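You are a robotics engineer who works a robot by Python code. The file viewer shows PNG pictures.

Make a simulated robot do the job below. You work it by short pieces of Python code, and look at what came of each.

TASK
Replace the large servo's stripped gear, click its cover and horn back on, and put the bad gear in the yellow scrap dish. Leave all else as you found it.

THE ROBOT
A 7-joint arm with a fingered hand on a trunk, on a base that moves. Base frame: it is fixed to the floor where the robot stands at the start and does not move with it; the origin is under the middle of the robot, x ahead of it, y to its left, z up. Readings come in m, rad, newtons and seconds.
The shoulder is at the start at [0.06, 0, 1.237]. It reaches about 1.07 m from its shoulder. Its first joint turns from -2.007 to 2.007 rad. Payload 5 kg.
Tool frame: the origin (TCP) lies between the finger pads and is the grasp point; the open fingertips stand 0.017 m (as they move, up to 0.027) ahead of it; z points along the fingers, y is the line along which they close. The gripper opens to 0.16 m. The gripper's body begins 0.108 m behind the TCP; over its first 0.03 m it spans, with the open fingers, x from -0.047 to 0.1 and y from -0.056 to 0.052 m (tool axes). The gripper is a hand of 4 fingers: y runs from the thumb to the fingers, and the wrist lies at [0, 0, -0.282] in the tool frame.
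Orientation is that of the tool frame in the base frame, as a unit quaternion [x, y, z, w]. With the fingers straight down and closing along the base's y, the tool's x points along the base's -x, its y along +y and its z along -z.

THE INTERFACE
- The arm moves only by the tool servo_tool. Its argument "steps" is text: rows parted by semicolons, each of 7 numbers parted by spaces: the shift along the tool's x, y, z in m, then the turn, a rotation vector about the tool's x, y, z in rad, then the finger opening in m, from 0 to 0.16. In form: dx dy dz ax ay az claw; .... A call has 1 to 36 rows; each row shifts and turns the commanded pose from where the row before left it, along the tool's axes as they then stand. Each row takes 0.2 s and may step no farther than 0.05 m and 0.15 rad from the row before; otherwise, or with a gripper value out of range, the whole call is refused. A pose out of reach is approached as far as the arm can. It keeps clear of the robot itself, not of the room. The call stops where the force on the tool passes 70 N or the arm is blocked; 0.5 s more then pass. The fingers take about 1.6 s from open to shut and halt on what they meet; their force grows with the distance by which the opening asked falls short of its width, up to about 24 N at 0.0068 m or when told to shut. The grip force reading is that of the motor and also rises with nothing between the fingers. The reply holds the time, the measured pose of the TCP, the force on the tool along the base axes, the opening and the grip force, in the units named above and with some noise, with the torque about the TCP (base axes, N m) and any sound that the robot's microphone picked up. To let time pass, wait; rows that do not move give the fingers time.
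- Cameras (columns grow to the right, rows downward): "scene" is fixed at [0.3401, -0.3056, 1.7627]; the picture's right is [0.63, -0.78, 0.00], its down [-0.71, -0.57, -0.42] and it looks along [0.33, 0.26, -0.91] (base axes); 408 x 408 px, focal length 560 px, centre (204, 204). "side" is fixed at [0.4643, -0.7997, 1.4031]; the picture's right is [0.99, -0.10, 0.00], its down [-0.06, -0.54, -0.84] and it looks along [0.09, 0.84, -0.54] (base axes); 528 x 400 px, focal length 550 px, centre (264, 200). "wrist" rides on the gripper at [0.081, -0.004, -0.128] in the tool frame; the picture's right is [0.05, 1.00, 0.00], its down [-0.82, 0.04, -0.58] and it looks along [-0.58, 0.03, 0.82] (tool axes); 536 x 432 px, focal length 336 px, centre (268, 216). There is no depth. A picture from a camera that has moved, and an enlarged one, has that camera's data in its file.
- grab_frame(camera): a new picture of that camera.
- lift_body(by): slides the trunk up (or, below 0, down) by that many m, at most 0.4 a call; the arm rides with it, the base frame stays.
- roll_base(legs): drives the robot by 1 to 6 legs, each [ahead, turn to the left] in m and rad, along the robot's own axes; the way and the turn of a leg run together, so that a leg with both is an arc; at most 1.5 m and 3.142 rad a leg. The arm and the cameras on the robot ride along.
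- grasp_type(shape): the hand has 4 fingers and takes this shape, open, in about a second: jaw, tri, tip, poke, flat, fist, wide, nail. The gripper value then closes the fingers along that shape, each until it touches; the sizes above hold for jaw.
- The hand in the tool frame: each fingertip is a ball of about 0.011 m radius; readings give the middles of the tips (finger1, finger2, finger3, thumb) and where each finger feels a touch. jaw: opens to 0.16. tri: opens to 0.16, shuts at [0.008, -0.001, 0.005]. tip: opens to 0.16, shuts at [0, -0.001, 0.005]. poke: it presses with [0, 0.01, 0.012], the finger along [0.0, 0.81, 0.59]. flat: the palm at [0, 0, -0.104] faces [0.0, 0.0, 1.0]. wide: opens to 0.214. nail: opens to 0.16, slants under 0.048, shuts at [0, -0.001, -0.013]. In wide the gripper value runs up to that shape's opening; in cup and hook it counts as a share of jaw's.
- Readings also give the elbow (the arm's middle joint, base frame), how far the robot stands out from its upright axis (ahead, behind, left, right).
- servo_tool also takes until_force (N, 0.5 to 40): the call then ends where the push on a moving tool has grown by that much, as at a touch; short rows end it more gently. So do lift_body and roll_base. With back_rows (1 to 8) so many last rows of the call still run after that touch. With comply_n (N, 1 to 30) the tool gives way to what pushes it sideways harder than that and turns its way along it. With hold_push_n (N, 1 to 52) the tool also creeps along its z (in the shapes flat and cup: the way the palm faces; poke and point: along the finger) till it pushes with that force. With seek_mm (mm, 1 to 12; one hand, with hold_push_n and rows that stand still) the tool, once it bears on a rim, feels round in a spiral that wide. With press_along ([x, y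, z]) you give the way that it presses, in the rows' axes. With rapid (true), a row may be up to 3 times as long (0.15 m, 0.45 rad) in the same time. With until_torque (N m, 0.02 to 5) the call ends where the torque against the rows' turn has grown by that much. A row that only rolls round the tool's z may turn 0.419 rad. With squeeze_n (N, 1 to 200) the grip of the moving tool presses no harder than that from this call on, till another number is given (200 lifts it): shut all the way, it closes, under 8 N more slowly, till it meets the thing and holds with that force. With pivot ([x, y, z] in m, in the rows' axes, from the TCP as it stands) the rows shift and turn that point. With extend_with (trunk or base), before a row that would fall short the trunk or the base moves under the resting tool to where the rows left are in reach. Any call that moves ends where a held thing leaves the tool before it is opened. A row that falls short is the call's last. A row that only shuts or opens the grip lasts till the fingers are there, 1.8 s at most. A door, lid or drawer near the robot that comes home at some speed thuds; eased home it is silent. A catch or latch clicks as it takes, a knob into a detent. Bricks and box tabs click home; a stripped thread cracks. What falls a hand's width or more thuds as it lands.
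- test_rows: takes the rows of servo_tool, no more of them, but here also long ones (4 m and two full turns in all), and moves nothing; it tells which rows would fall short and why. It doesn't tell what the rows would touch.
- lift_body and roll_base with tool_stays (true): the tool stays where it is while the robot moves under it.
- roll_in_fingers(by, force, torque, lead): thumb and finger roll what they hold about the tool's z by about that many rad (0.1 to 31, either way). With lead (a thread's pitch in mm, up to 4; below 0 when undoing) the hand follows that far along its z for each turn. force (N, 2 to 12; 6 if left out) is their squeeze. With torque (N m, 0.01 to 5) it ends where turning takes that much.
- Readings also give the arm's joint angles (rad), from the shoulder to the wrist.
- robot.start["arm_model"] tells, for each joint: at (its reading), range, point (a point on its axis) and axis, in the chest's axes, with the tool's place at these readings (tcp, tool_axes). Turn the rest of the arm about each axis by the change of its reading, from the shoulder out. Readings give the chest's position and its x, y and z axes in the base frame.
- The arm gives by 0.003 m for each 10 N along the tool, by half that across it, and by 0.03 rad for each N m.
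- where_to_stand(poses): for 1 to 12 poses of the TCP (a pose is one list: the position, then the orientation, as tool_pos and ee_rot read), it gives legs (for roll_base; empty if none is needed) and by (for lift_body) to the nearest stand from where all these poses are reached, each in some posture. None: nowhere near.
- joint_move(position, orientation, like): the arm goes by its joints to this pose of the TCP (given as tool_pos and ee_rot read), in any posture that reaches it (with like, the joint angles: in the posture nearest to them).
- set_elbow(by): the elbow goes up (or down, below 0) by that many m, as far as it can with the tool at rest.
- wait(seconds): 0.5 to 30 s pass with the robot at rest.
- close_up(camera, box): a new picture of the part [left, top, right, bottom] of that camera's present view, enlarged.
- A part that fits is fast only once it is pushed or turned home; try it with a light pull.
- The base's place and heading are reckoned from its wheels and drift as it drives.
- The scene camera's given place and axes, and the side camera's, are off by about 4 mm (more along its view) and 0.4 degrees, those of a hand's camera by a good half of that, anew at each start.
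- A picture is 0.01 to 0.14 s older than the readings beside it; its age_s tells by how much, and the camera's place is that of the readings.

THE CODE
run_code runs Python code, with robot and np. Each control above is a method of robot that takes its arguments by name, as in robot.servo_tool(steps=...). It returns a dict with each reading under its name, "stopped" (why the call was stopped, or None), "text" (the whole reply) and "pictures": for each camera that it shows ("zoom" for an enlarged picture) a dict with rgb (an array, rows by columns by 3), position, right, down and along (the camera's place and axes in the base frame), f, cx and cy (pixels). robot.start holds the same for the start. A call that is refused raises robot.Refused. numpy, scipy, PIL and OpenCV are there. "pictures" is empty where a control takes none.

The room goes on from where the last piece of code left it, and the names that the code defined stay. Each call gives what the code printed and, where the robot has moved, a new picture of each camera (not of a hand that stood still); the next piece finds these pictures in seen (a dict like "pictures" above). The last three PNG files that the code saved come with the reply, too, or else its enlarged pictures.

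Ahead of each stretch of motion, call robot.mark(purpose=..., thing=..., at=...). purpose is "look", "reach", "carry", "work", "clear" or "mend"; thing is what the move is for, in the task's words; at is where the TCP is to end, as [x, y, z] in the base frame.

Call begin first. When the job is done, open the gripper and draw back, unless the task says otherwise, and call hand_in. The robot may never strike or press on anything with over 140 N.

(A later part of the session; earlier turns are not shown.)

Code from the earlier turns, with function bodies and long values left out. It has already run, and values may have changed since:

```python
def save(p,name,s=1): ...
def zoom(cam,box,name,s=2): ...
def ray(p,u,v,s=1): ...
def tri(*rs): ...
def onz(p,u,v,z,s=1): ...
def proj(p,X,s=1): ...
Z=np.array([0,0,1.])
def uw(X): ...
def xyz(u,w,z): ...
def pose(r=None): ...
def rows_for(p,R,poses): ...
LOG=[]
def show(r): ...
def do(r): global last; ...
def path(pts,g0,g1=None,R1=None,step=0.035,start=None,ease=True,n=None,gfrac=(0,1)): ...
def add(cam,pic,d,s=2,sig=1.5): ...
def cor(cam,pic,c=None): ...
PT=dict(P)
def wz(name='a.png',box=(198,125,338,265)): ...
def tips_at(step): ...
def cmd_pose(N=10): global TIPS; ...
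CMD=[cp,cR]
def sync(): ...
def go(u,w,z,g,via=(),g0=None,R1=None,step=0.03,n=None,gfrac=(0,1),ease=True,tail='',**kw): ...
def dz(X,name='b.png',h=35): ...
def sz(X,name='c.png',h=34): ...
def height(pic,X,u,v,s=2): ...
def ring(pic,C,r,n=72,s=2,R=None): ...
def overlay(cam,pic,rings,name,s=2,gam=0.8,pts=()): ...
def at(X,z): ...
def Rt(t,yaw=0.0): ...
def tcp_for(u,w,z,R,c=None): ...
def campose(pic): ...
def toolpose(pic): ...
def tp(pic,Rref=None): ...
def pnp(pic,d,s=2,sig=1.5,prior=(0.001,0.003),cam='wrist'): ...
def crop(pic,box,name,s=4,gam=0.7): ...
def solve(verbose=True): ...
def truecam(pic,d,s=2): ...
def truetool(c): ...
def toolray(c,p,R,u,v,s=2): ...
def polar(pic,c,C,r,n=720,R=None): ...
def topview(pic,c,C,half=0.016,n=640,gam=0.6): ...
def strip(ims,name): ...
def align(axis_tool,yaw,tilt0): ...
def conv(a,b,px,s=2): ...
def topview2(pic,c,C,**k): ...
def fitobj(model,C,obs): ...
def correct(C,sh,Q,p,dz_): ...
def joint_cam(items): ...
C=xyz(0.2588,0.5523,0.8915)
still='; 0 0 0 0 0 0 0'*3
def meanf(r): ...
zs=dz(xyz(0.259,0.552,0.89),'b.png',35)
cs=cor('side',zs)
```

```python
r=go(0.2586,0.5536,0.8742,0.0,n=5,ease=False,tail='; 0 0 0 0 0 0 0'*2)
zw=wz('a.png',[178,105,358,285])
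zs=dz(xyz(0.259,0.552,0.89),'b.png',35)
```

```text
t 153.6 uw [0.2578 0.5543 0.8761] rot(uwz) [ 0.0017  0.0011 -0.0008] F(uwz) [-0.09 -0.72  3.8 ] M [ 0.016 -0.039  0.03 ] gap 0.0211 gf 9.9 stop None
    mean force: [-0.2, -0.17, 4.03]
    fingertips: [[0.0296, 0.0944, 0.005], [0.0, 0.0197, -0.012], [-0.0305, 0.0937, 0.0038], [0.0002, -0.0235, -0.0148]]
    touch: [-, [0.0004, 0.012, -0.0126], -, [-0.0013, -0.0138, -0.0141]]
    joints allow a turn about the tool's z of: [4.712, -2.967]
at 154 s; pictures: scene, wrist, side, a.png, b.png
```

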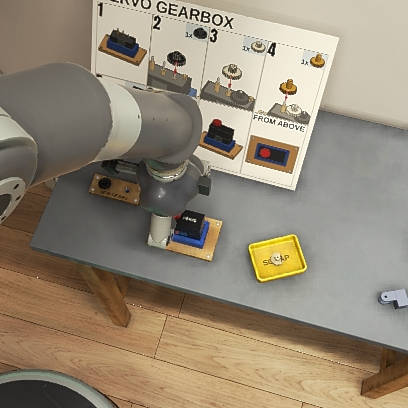

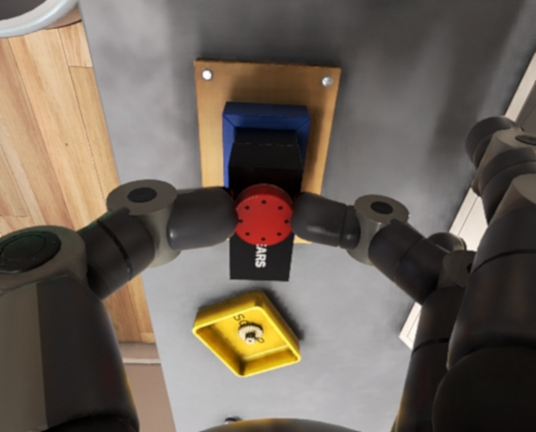

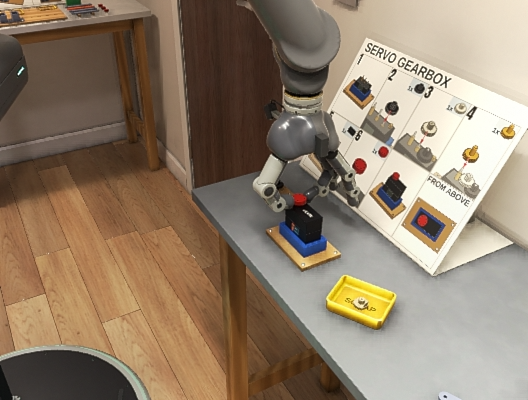

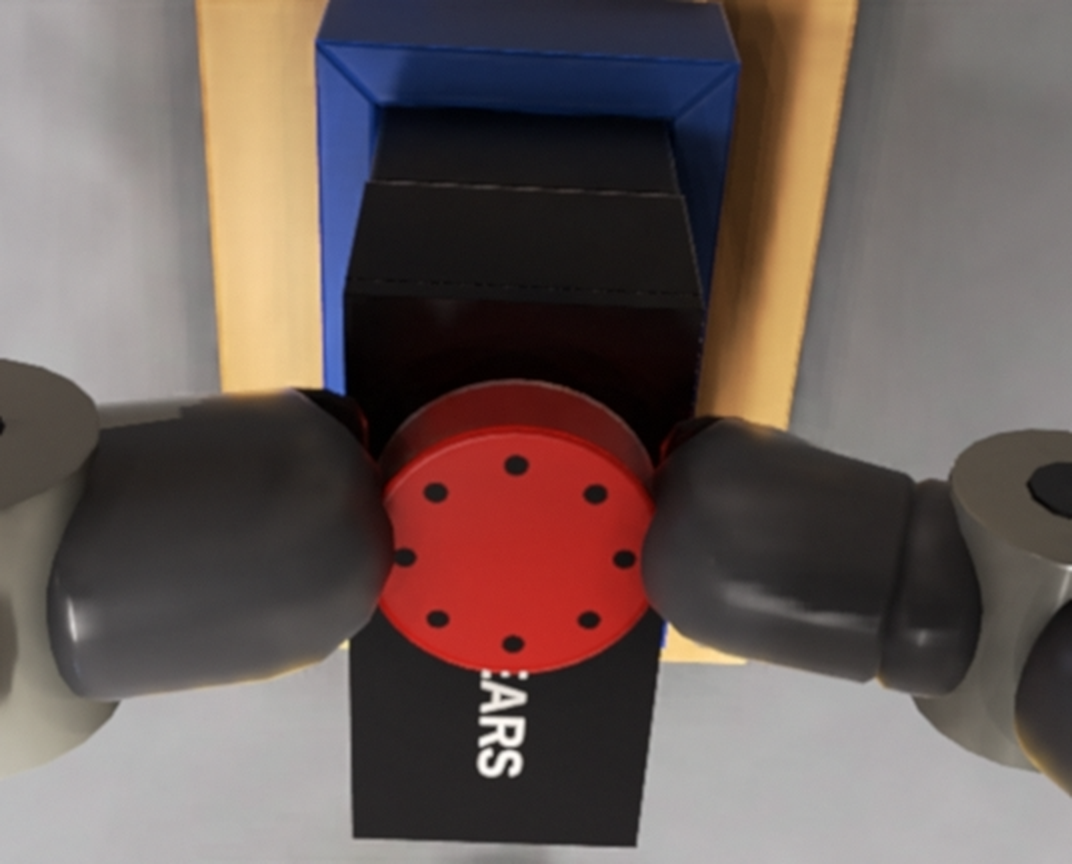

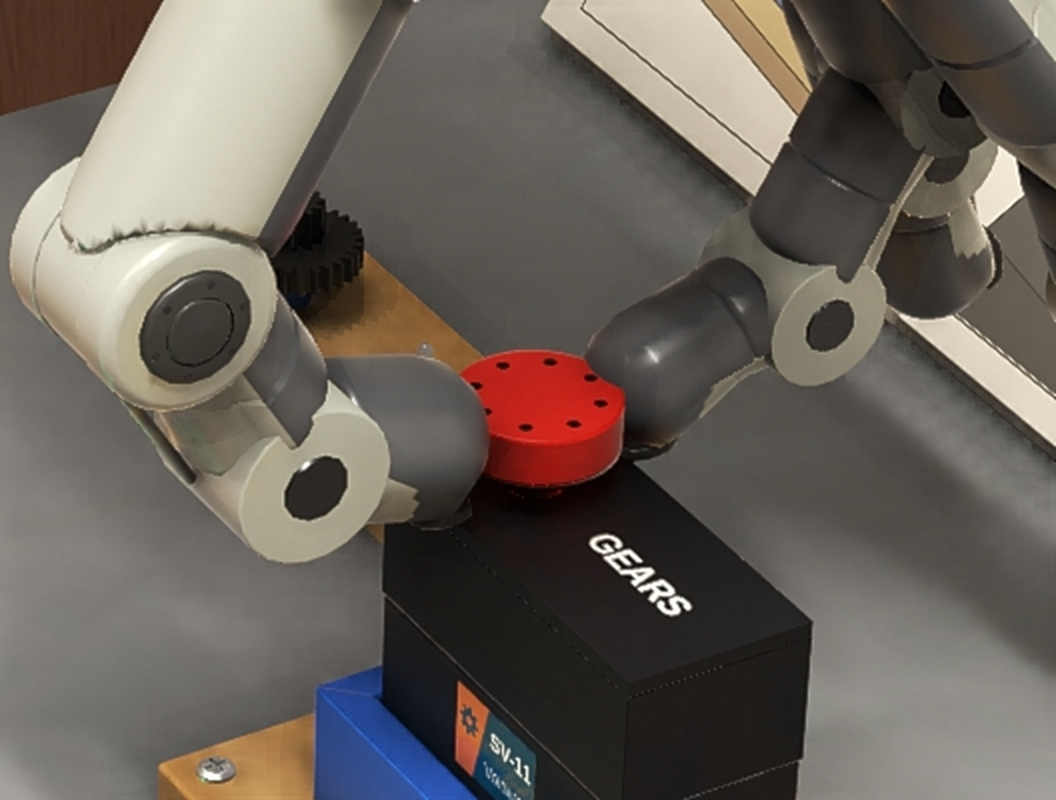

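```python
robot.mark(purpose='clear',thing='horn',at=[float(v) for v in xyz(0.25,0.43,1.02)])
r=do(robot.servo_tool(steps='0 0 -0.0018 0 0 0 0.045; 0 0 0 0 0 0 0.045'))
CMD[0]=CMD[0]+Z*0.0018
zw=wz('a.png',[178,105,358,285])
```

```text
t 154.5 uw [0.2586 0.5534 0.8757] rot(uwz) [ 0.0033  0.0022 -0.0008] F(uwz) [0.3 0.2 0.4] M [-0.037  0.016  0.01 ] gap 0.032 gf 0.0 stop None
    fingertips: [[0.0304, 0.1001, 0.0021], [0.0001, 0.0284, -0.0118], [-0.0291, 0.0998, 0.0019], [-0.0003, -0.03, -0.0139]]
    joints allow a turn about the tool's z of: [4.712, -2.967]
at 155 s; pictures: scene, wrist, side, a.png
```

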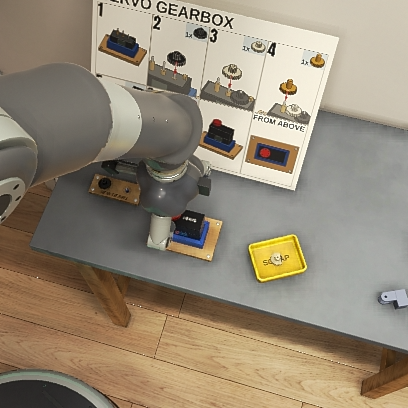

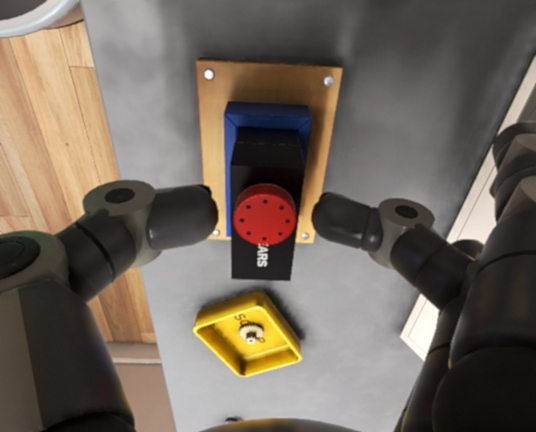

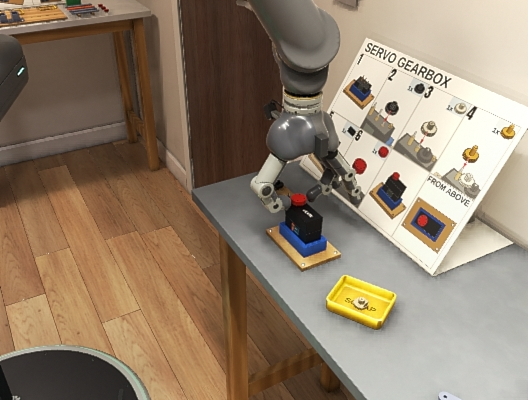

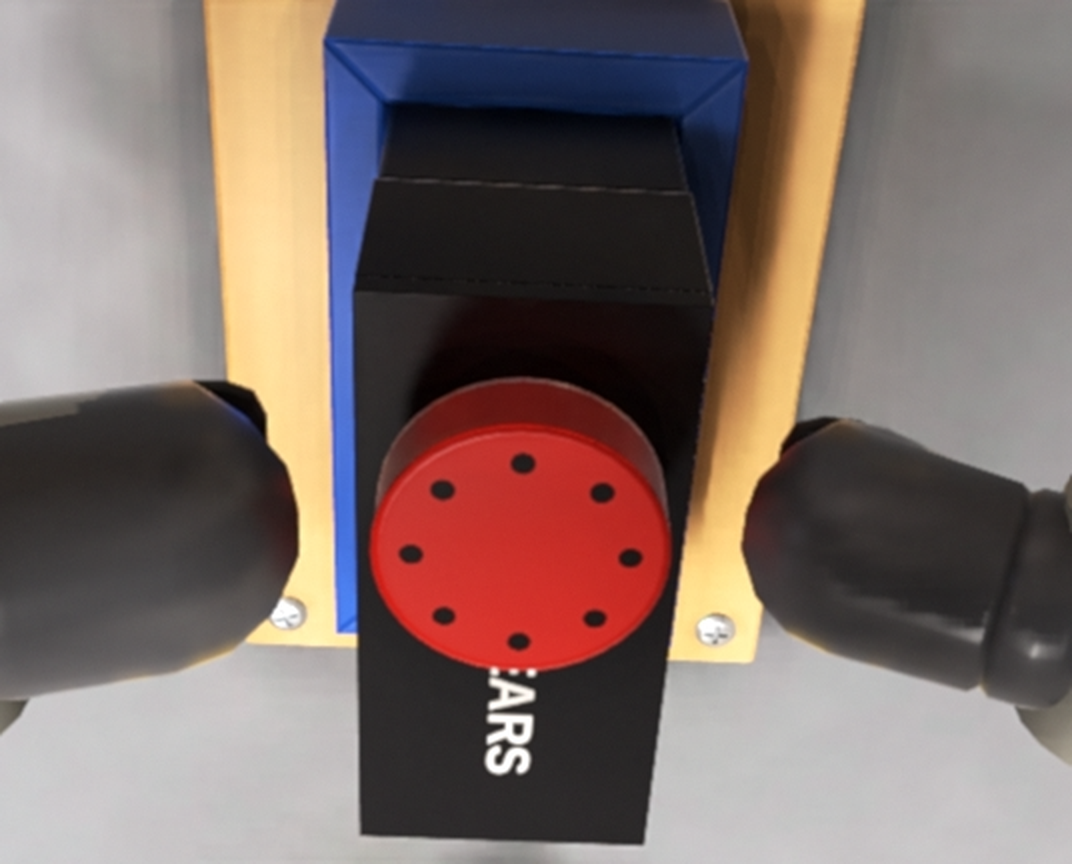

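```python
r=go(0.25,0.43,1.02,0.11,via=[(0.2586,0.5536,0.955)],g0=0.045,gfrac=(0.25,1),step=0.024)
zs=dz(xyz(0.27,0.552,0.86),'b.png',35)
zd=dz(xyz(0.4496,0.5465,0.81),'c.png',45)
sc=robot.grab_frame(camera='scene')['pictures']['scene']
si=robot.grab_frame(camera='side')['pictures']['side']
from PIL import Image
a=np.hstack([robot.start['pictures']['scene']['rgb'][:400],sc['rgb'][:400]])
b=np.hstack([robot.start['pictures']['side']['rgb'],si['rgb']])
im=np.zeros((800,1056,3),np.uint8); im[:400,:816]=a; im[400:]=b
Image.fromarray(im).resize((1584,1200),Image.LANCZOS).save('a.png')
```

```text
t 156.8 uw [0.2501 0.4308 1.0199] rot(uwz) [ 0.0044  0.0005 -0.0008] F(uwz) [ 1.01 -0.44 -0.8 ] M [ 0.005 -0.013 -0.03 ] gap 0.1053 gf 0.1 stop None
    fingertips: [[0.0299, 0.1251, -0.0149], [-0.0006, 0.0649, 0.0055], [-0.0307, 0.124, -0.0148], [0.0007, -0.068, 0.0039]]
    joints allow a turn about the tool's z of: [5.76, -2.793]
at 157 s; pictures: scene, wrist, side, b.png, c.png, a.png
```

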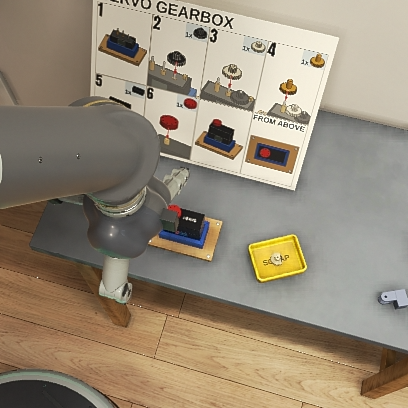

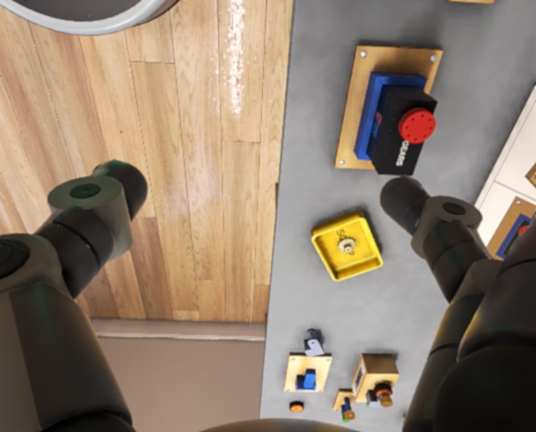

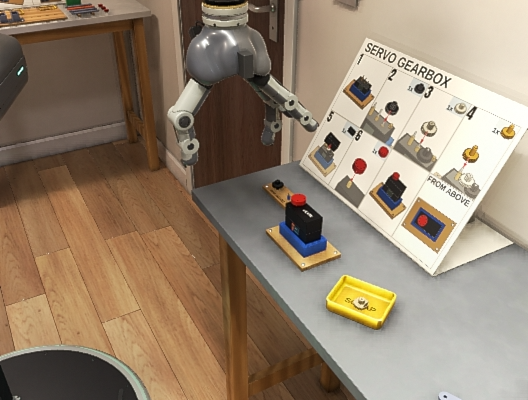

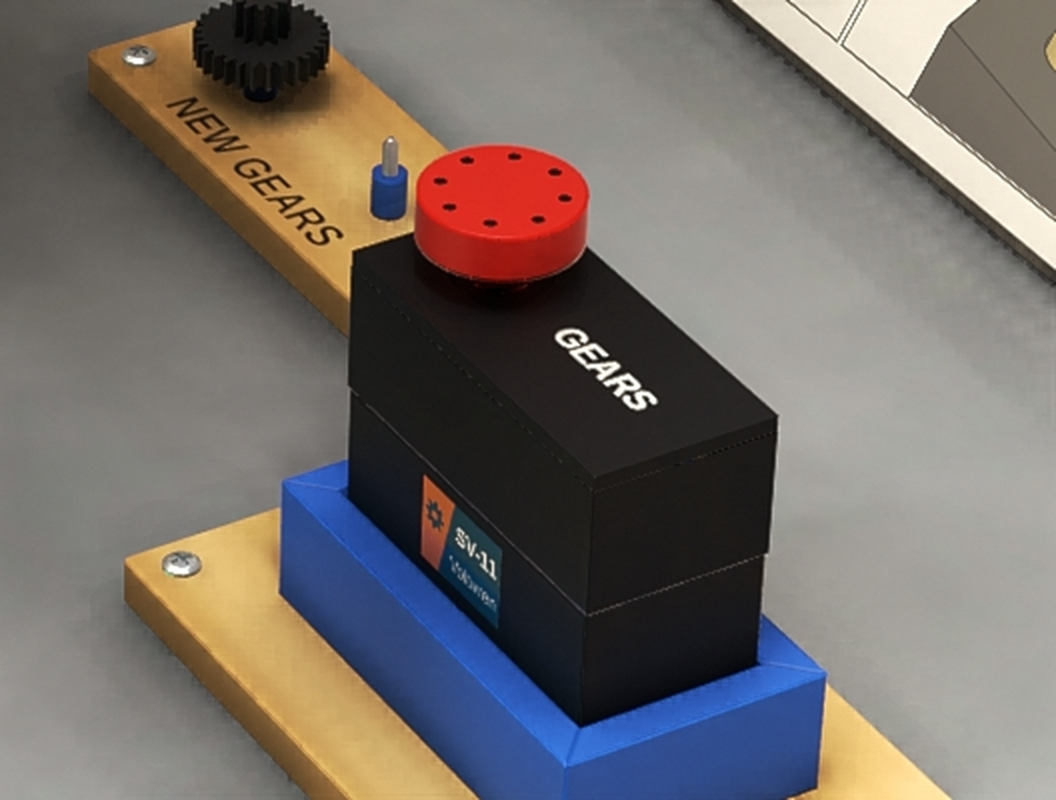

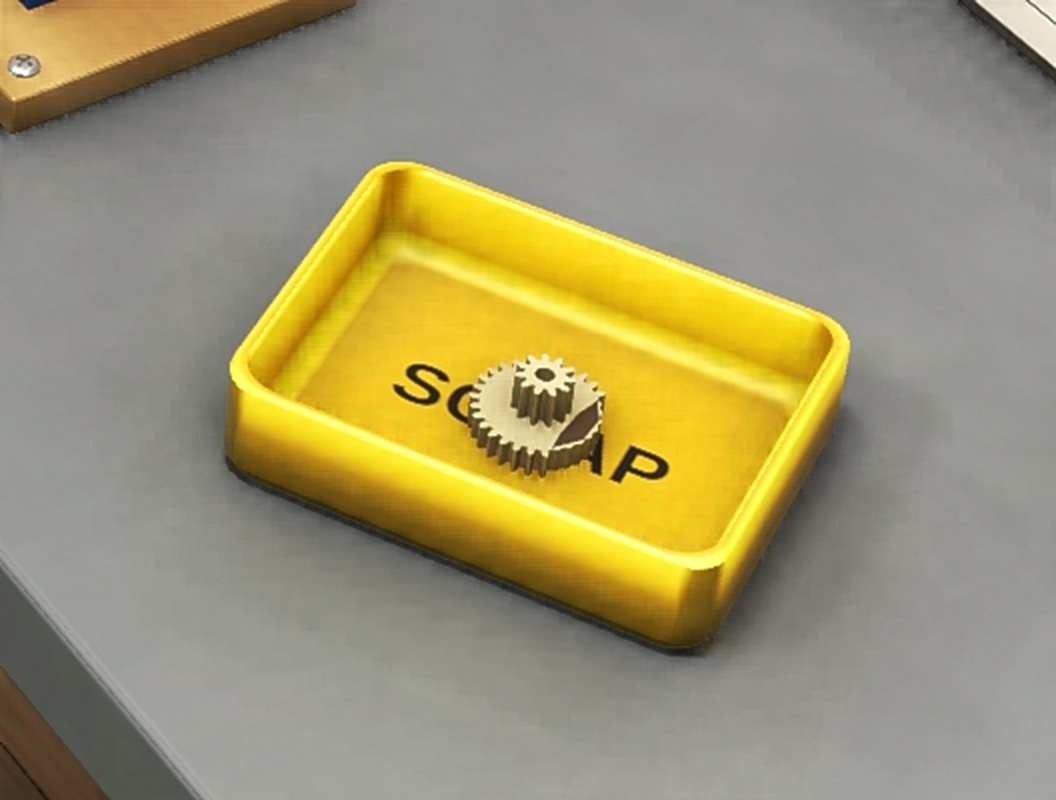

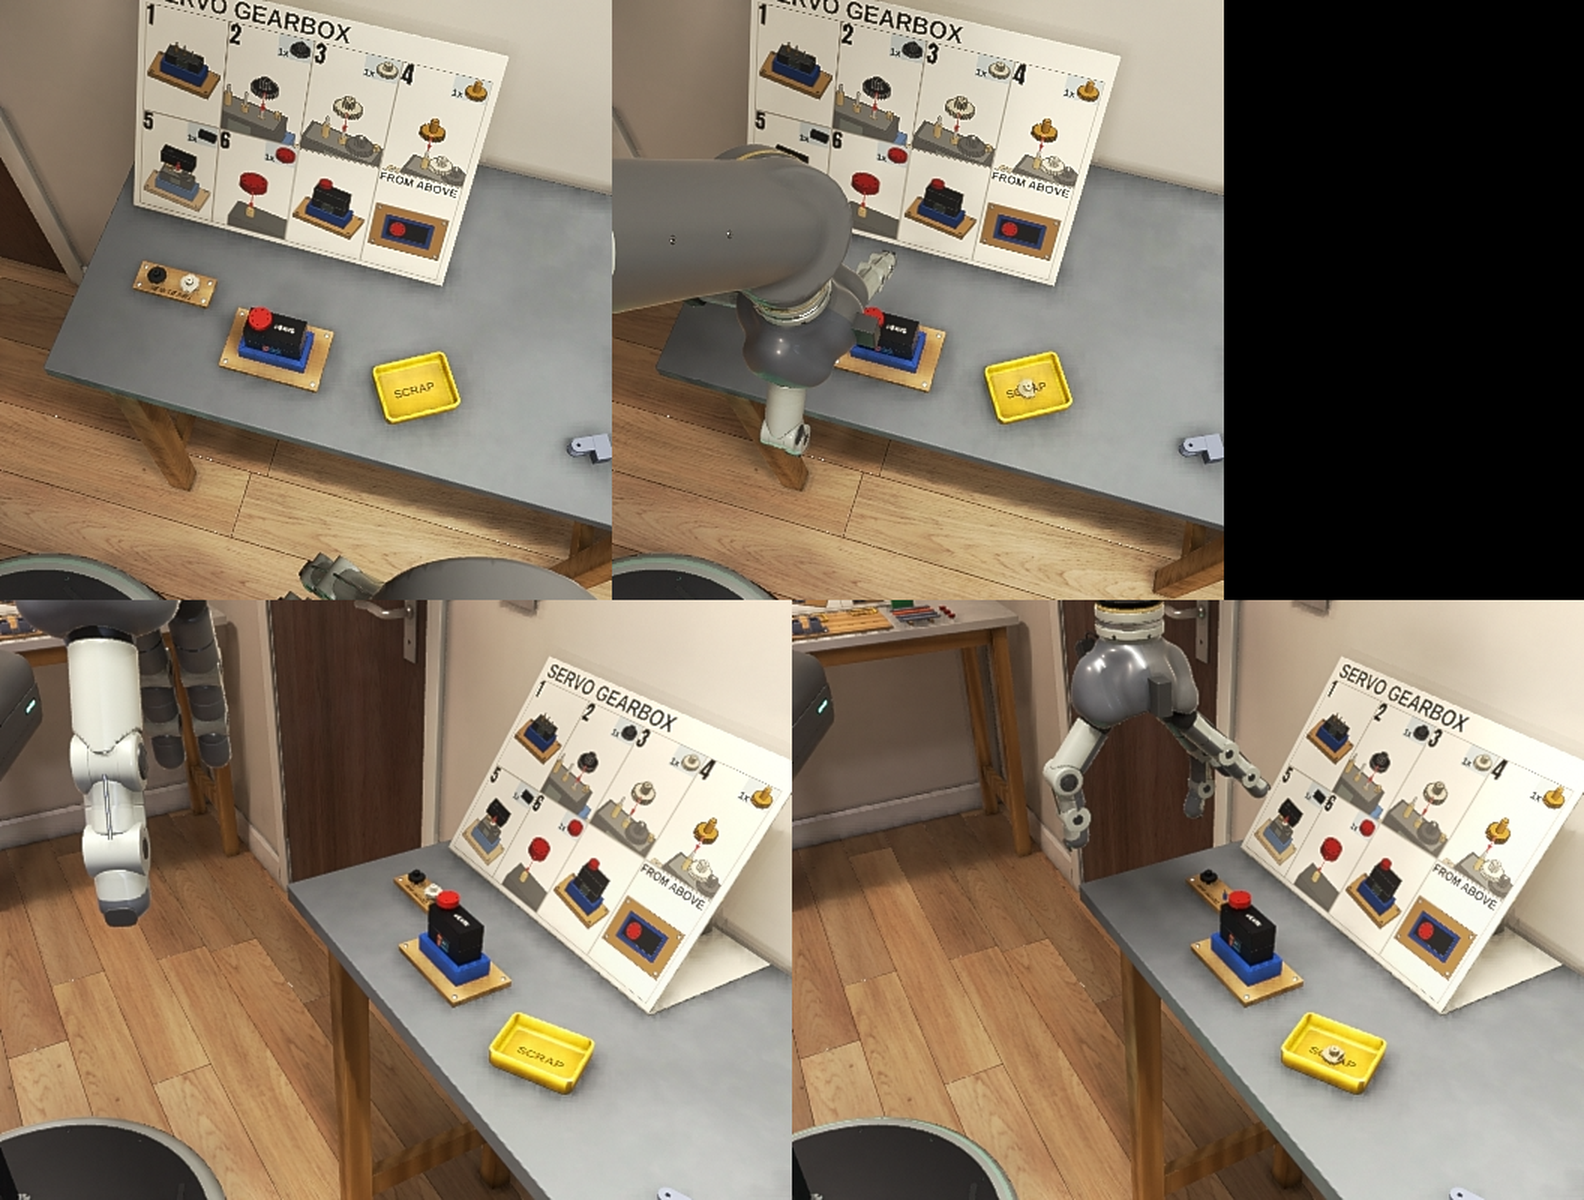

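```python
cs=cor('side',zs)
m=np.mean([(467,160),(514,156),(555,172),(565,198),(538,219),(490,223),(449,207),(440,181)],axis=0)
X,e=tri(ray(cs,*m,2),(C,Z)); print('horn top',uw(X),'start',uw(PT['horn']))
for k,v in {'covFL':(352,251),'covFR':(594,477),'covBR':(778,416)}.items(): print(k,proj(cs,PT[k],2).round(1),v)
```

```text
horn top [0.2588 0.5522 0.8916] start [0.2589 0.5523 0.8915]
covFL [352.9 252.8] (352, 251)
covFR [594.8 477.8] (594, 477)
covBR [778.3 416.8] (778, 416)
at 157 s; pictures: none, as the robot has not moved
```

Request:
hand_in()

```text
Handed in.
```

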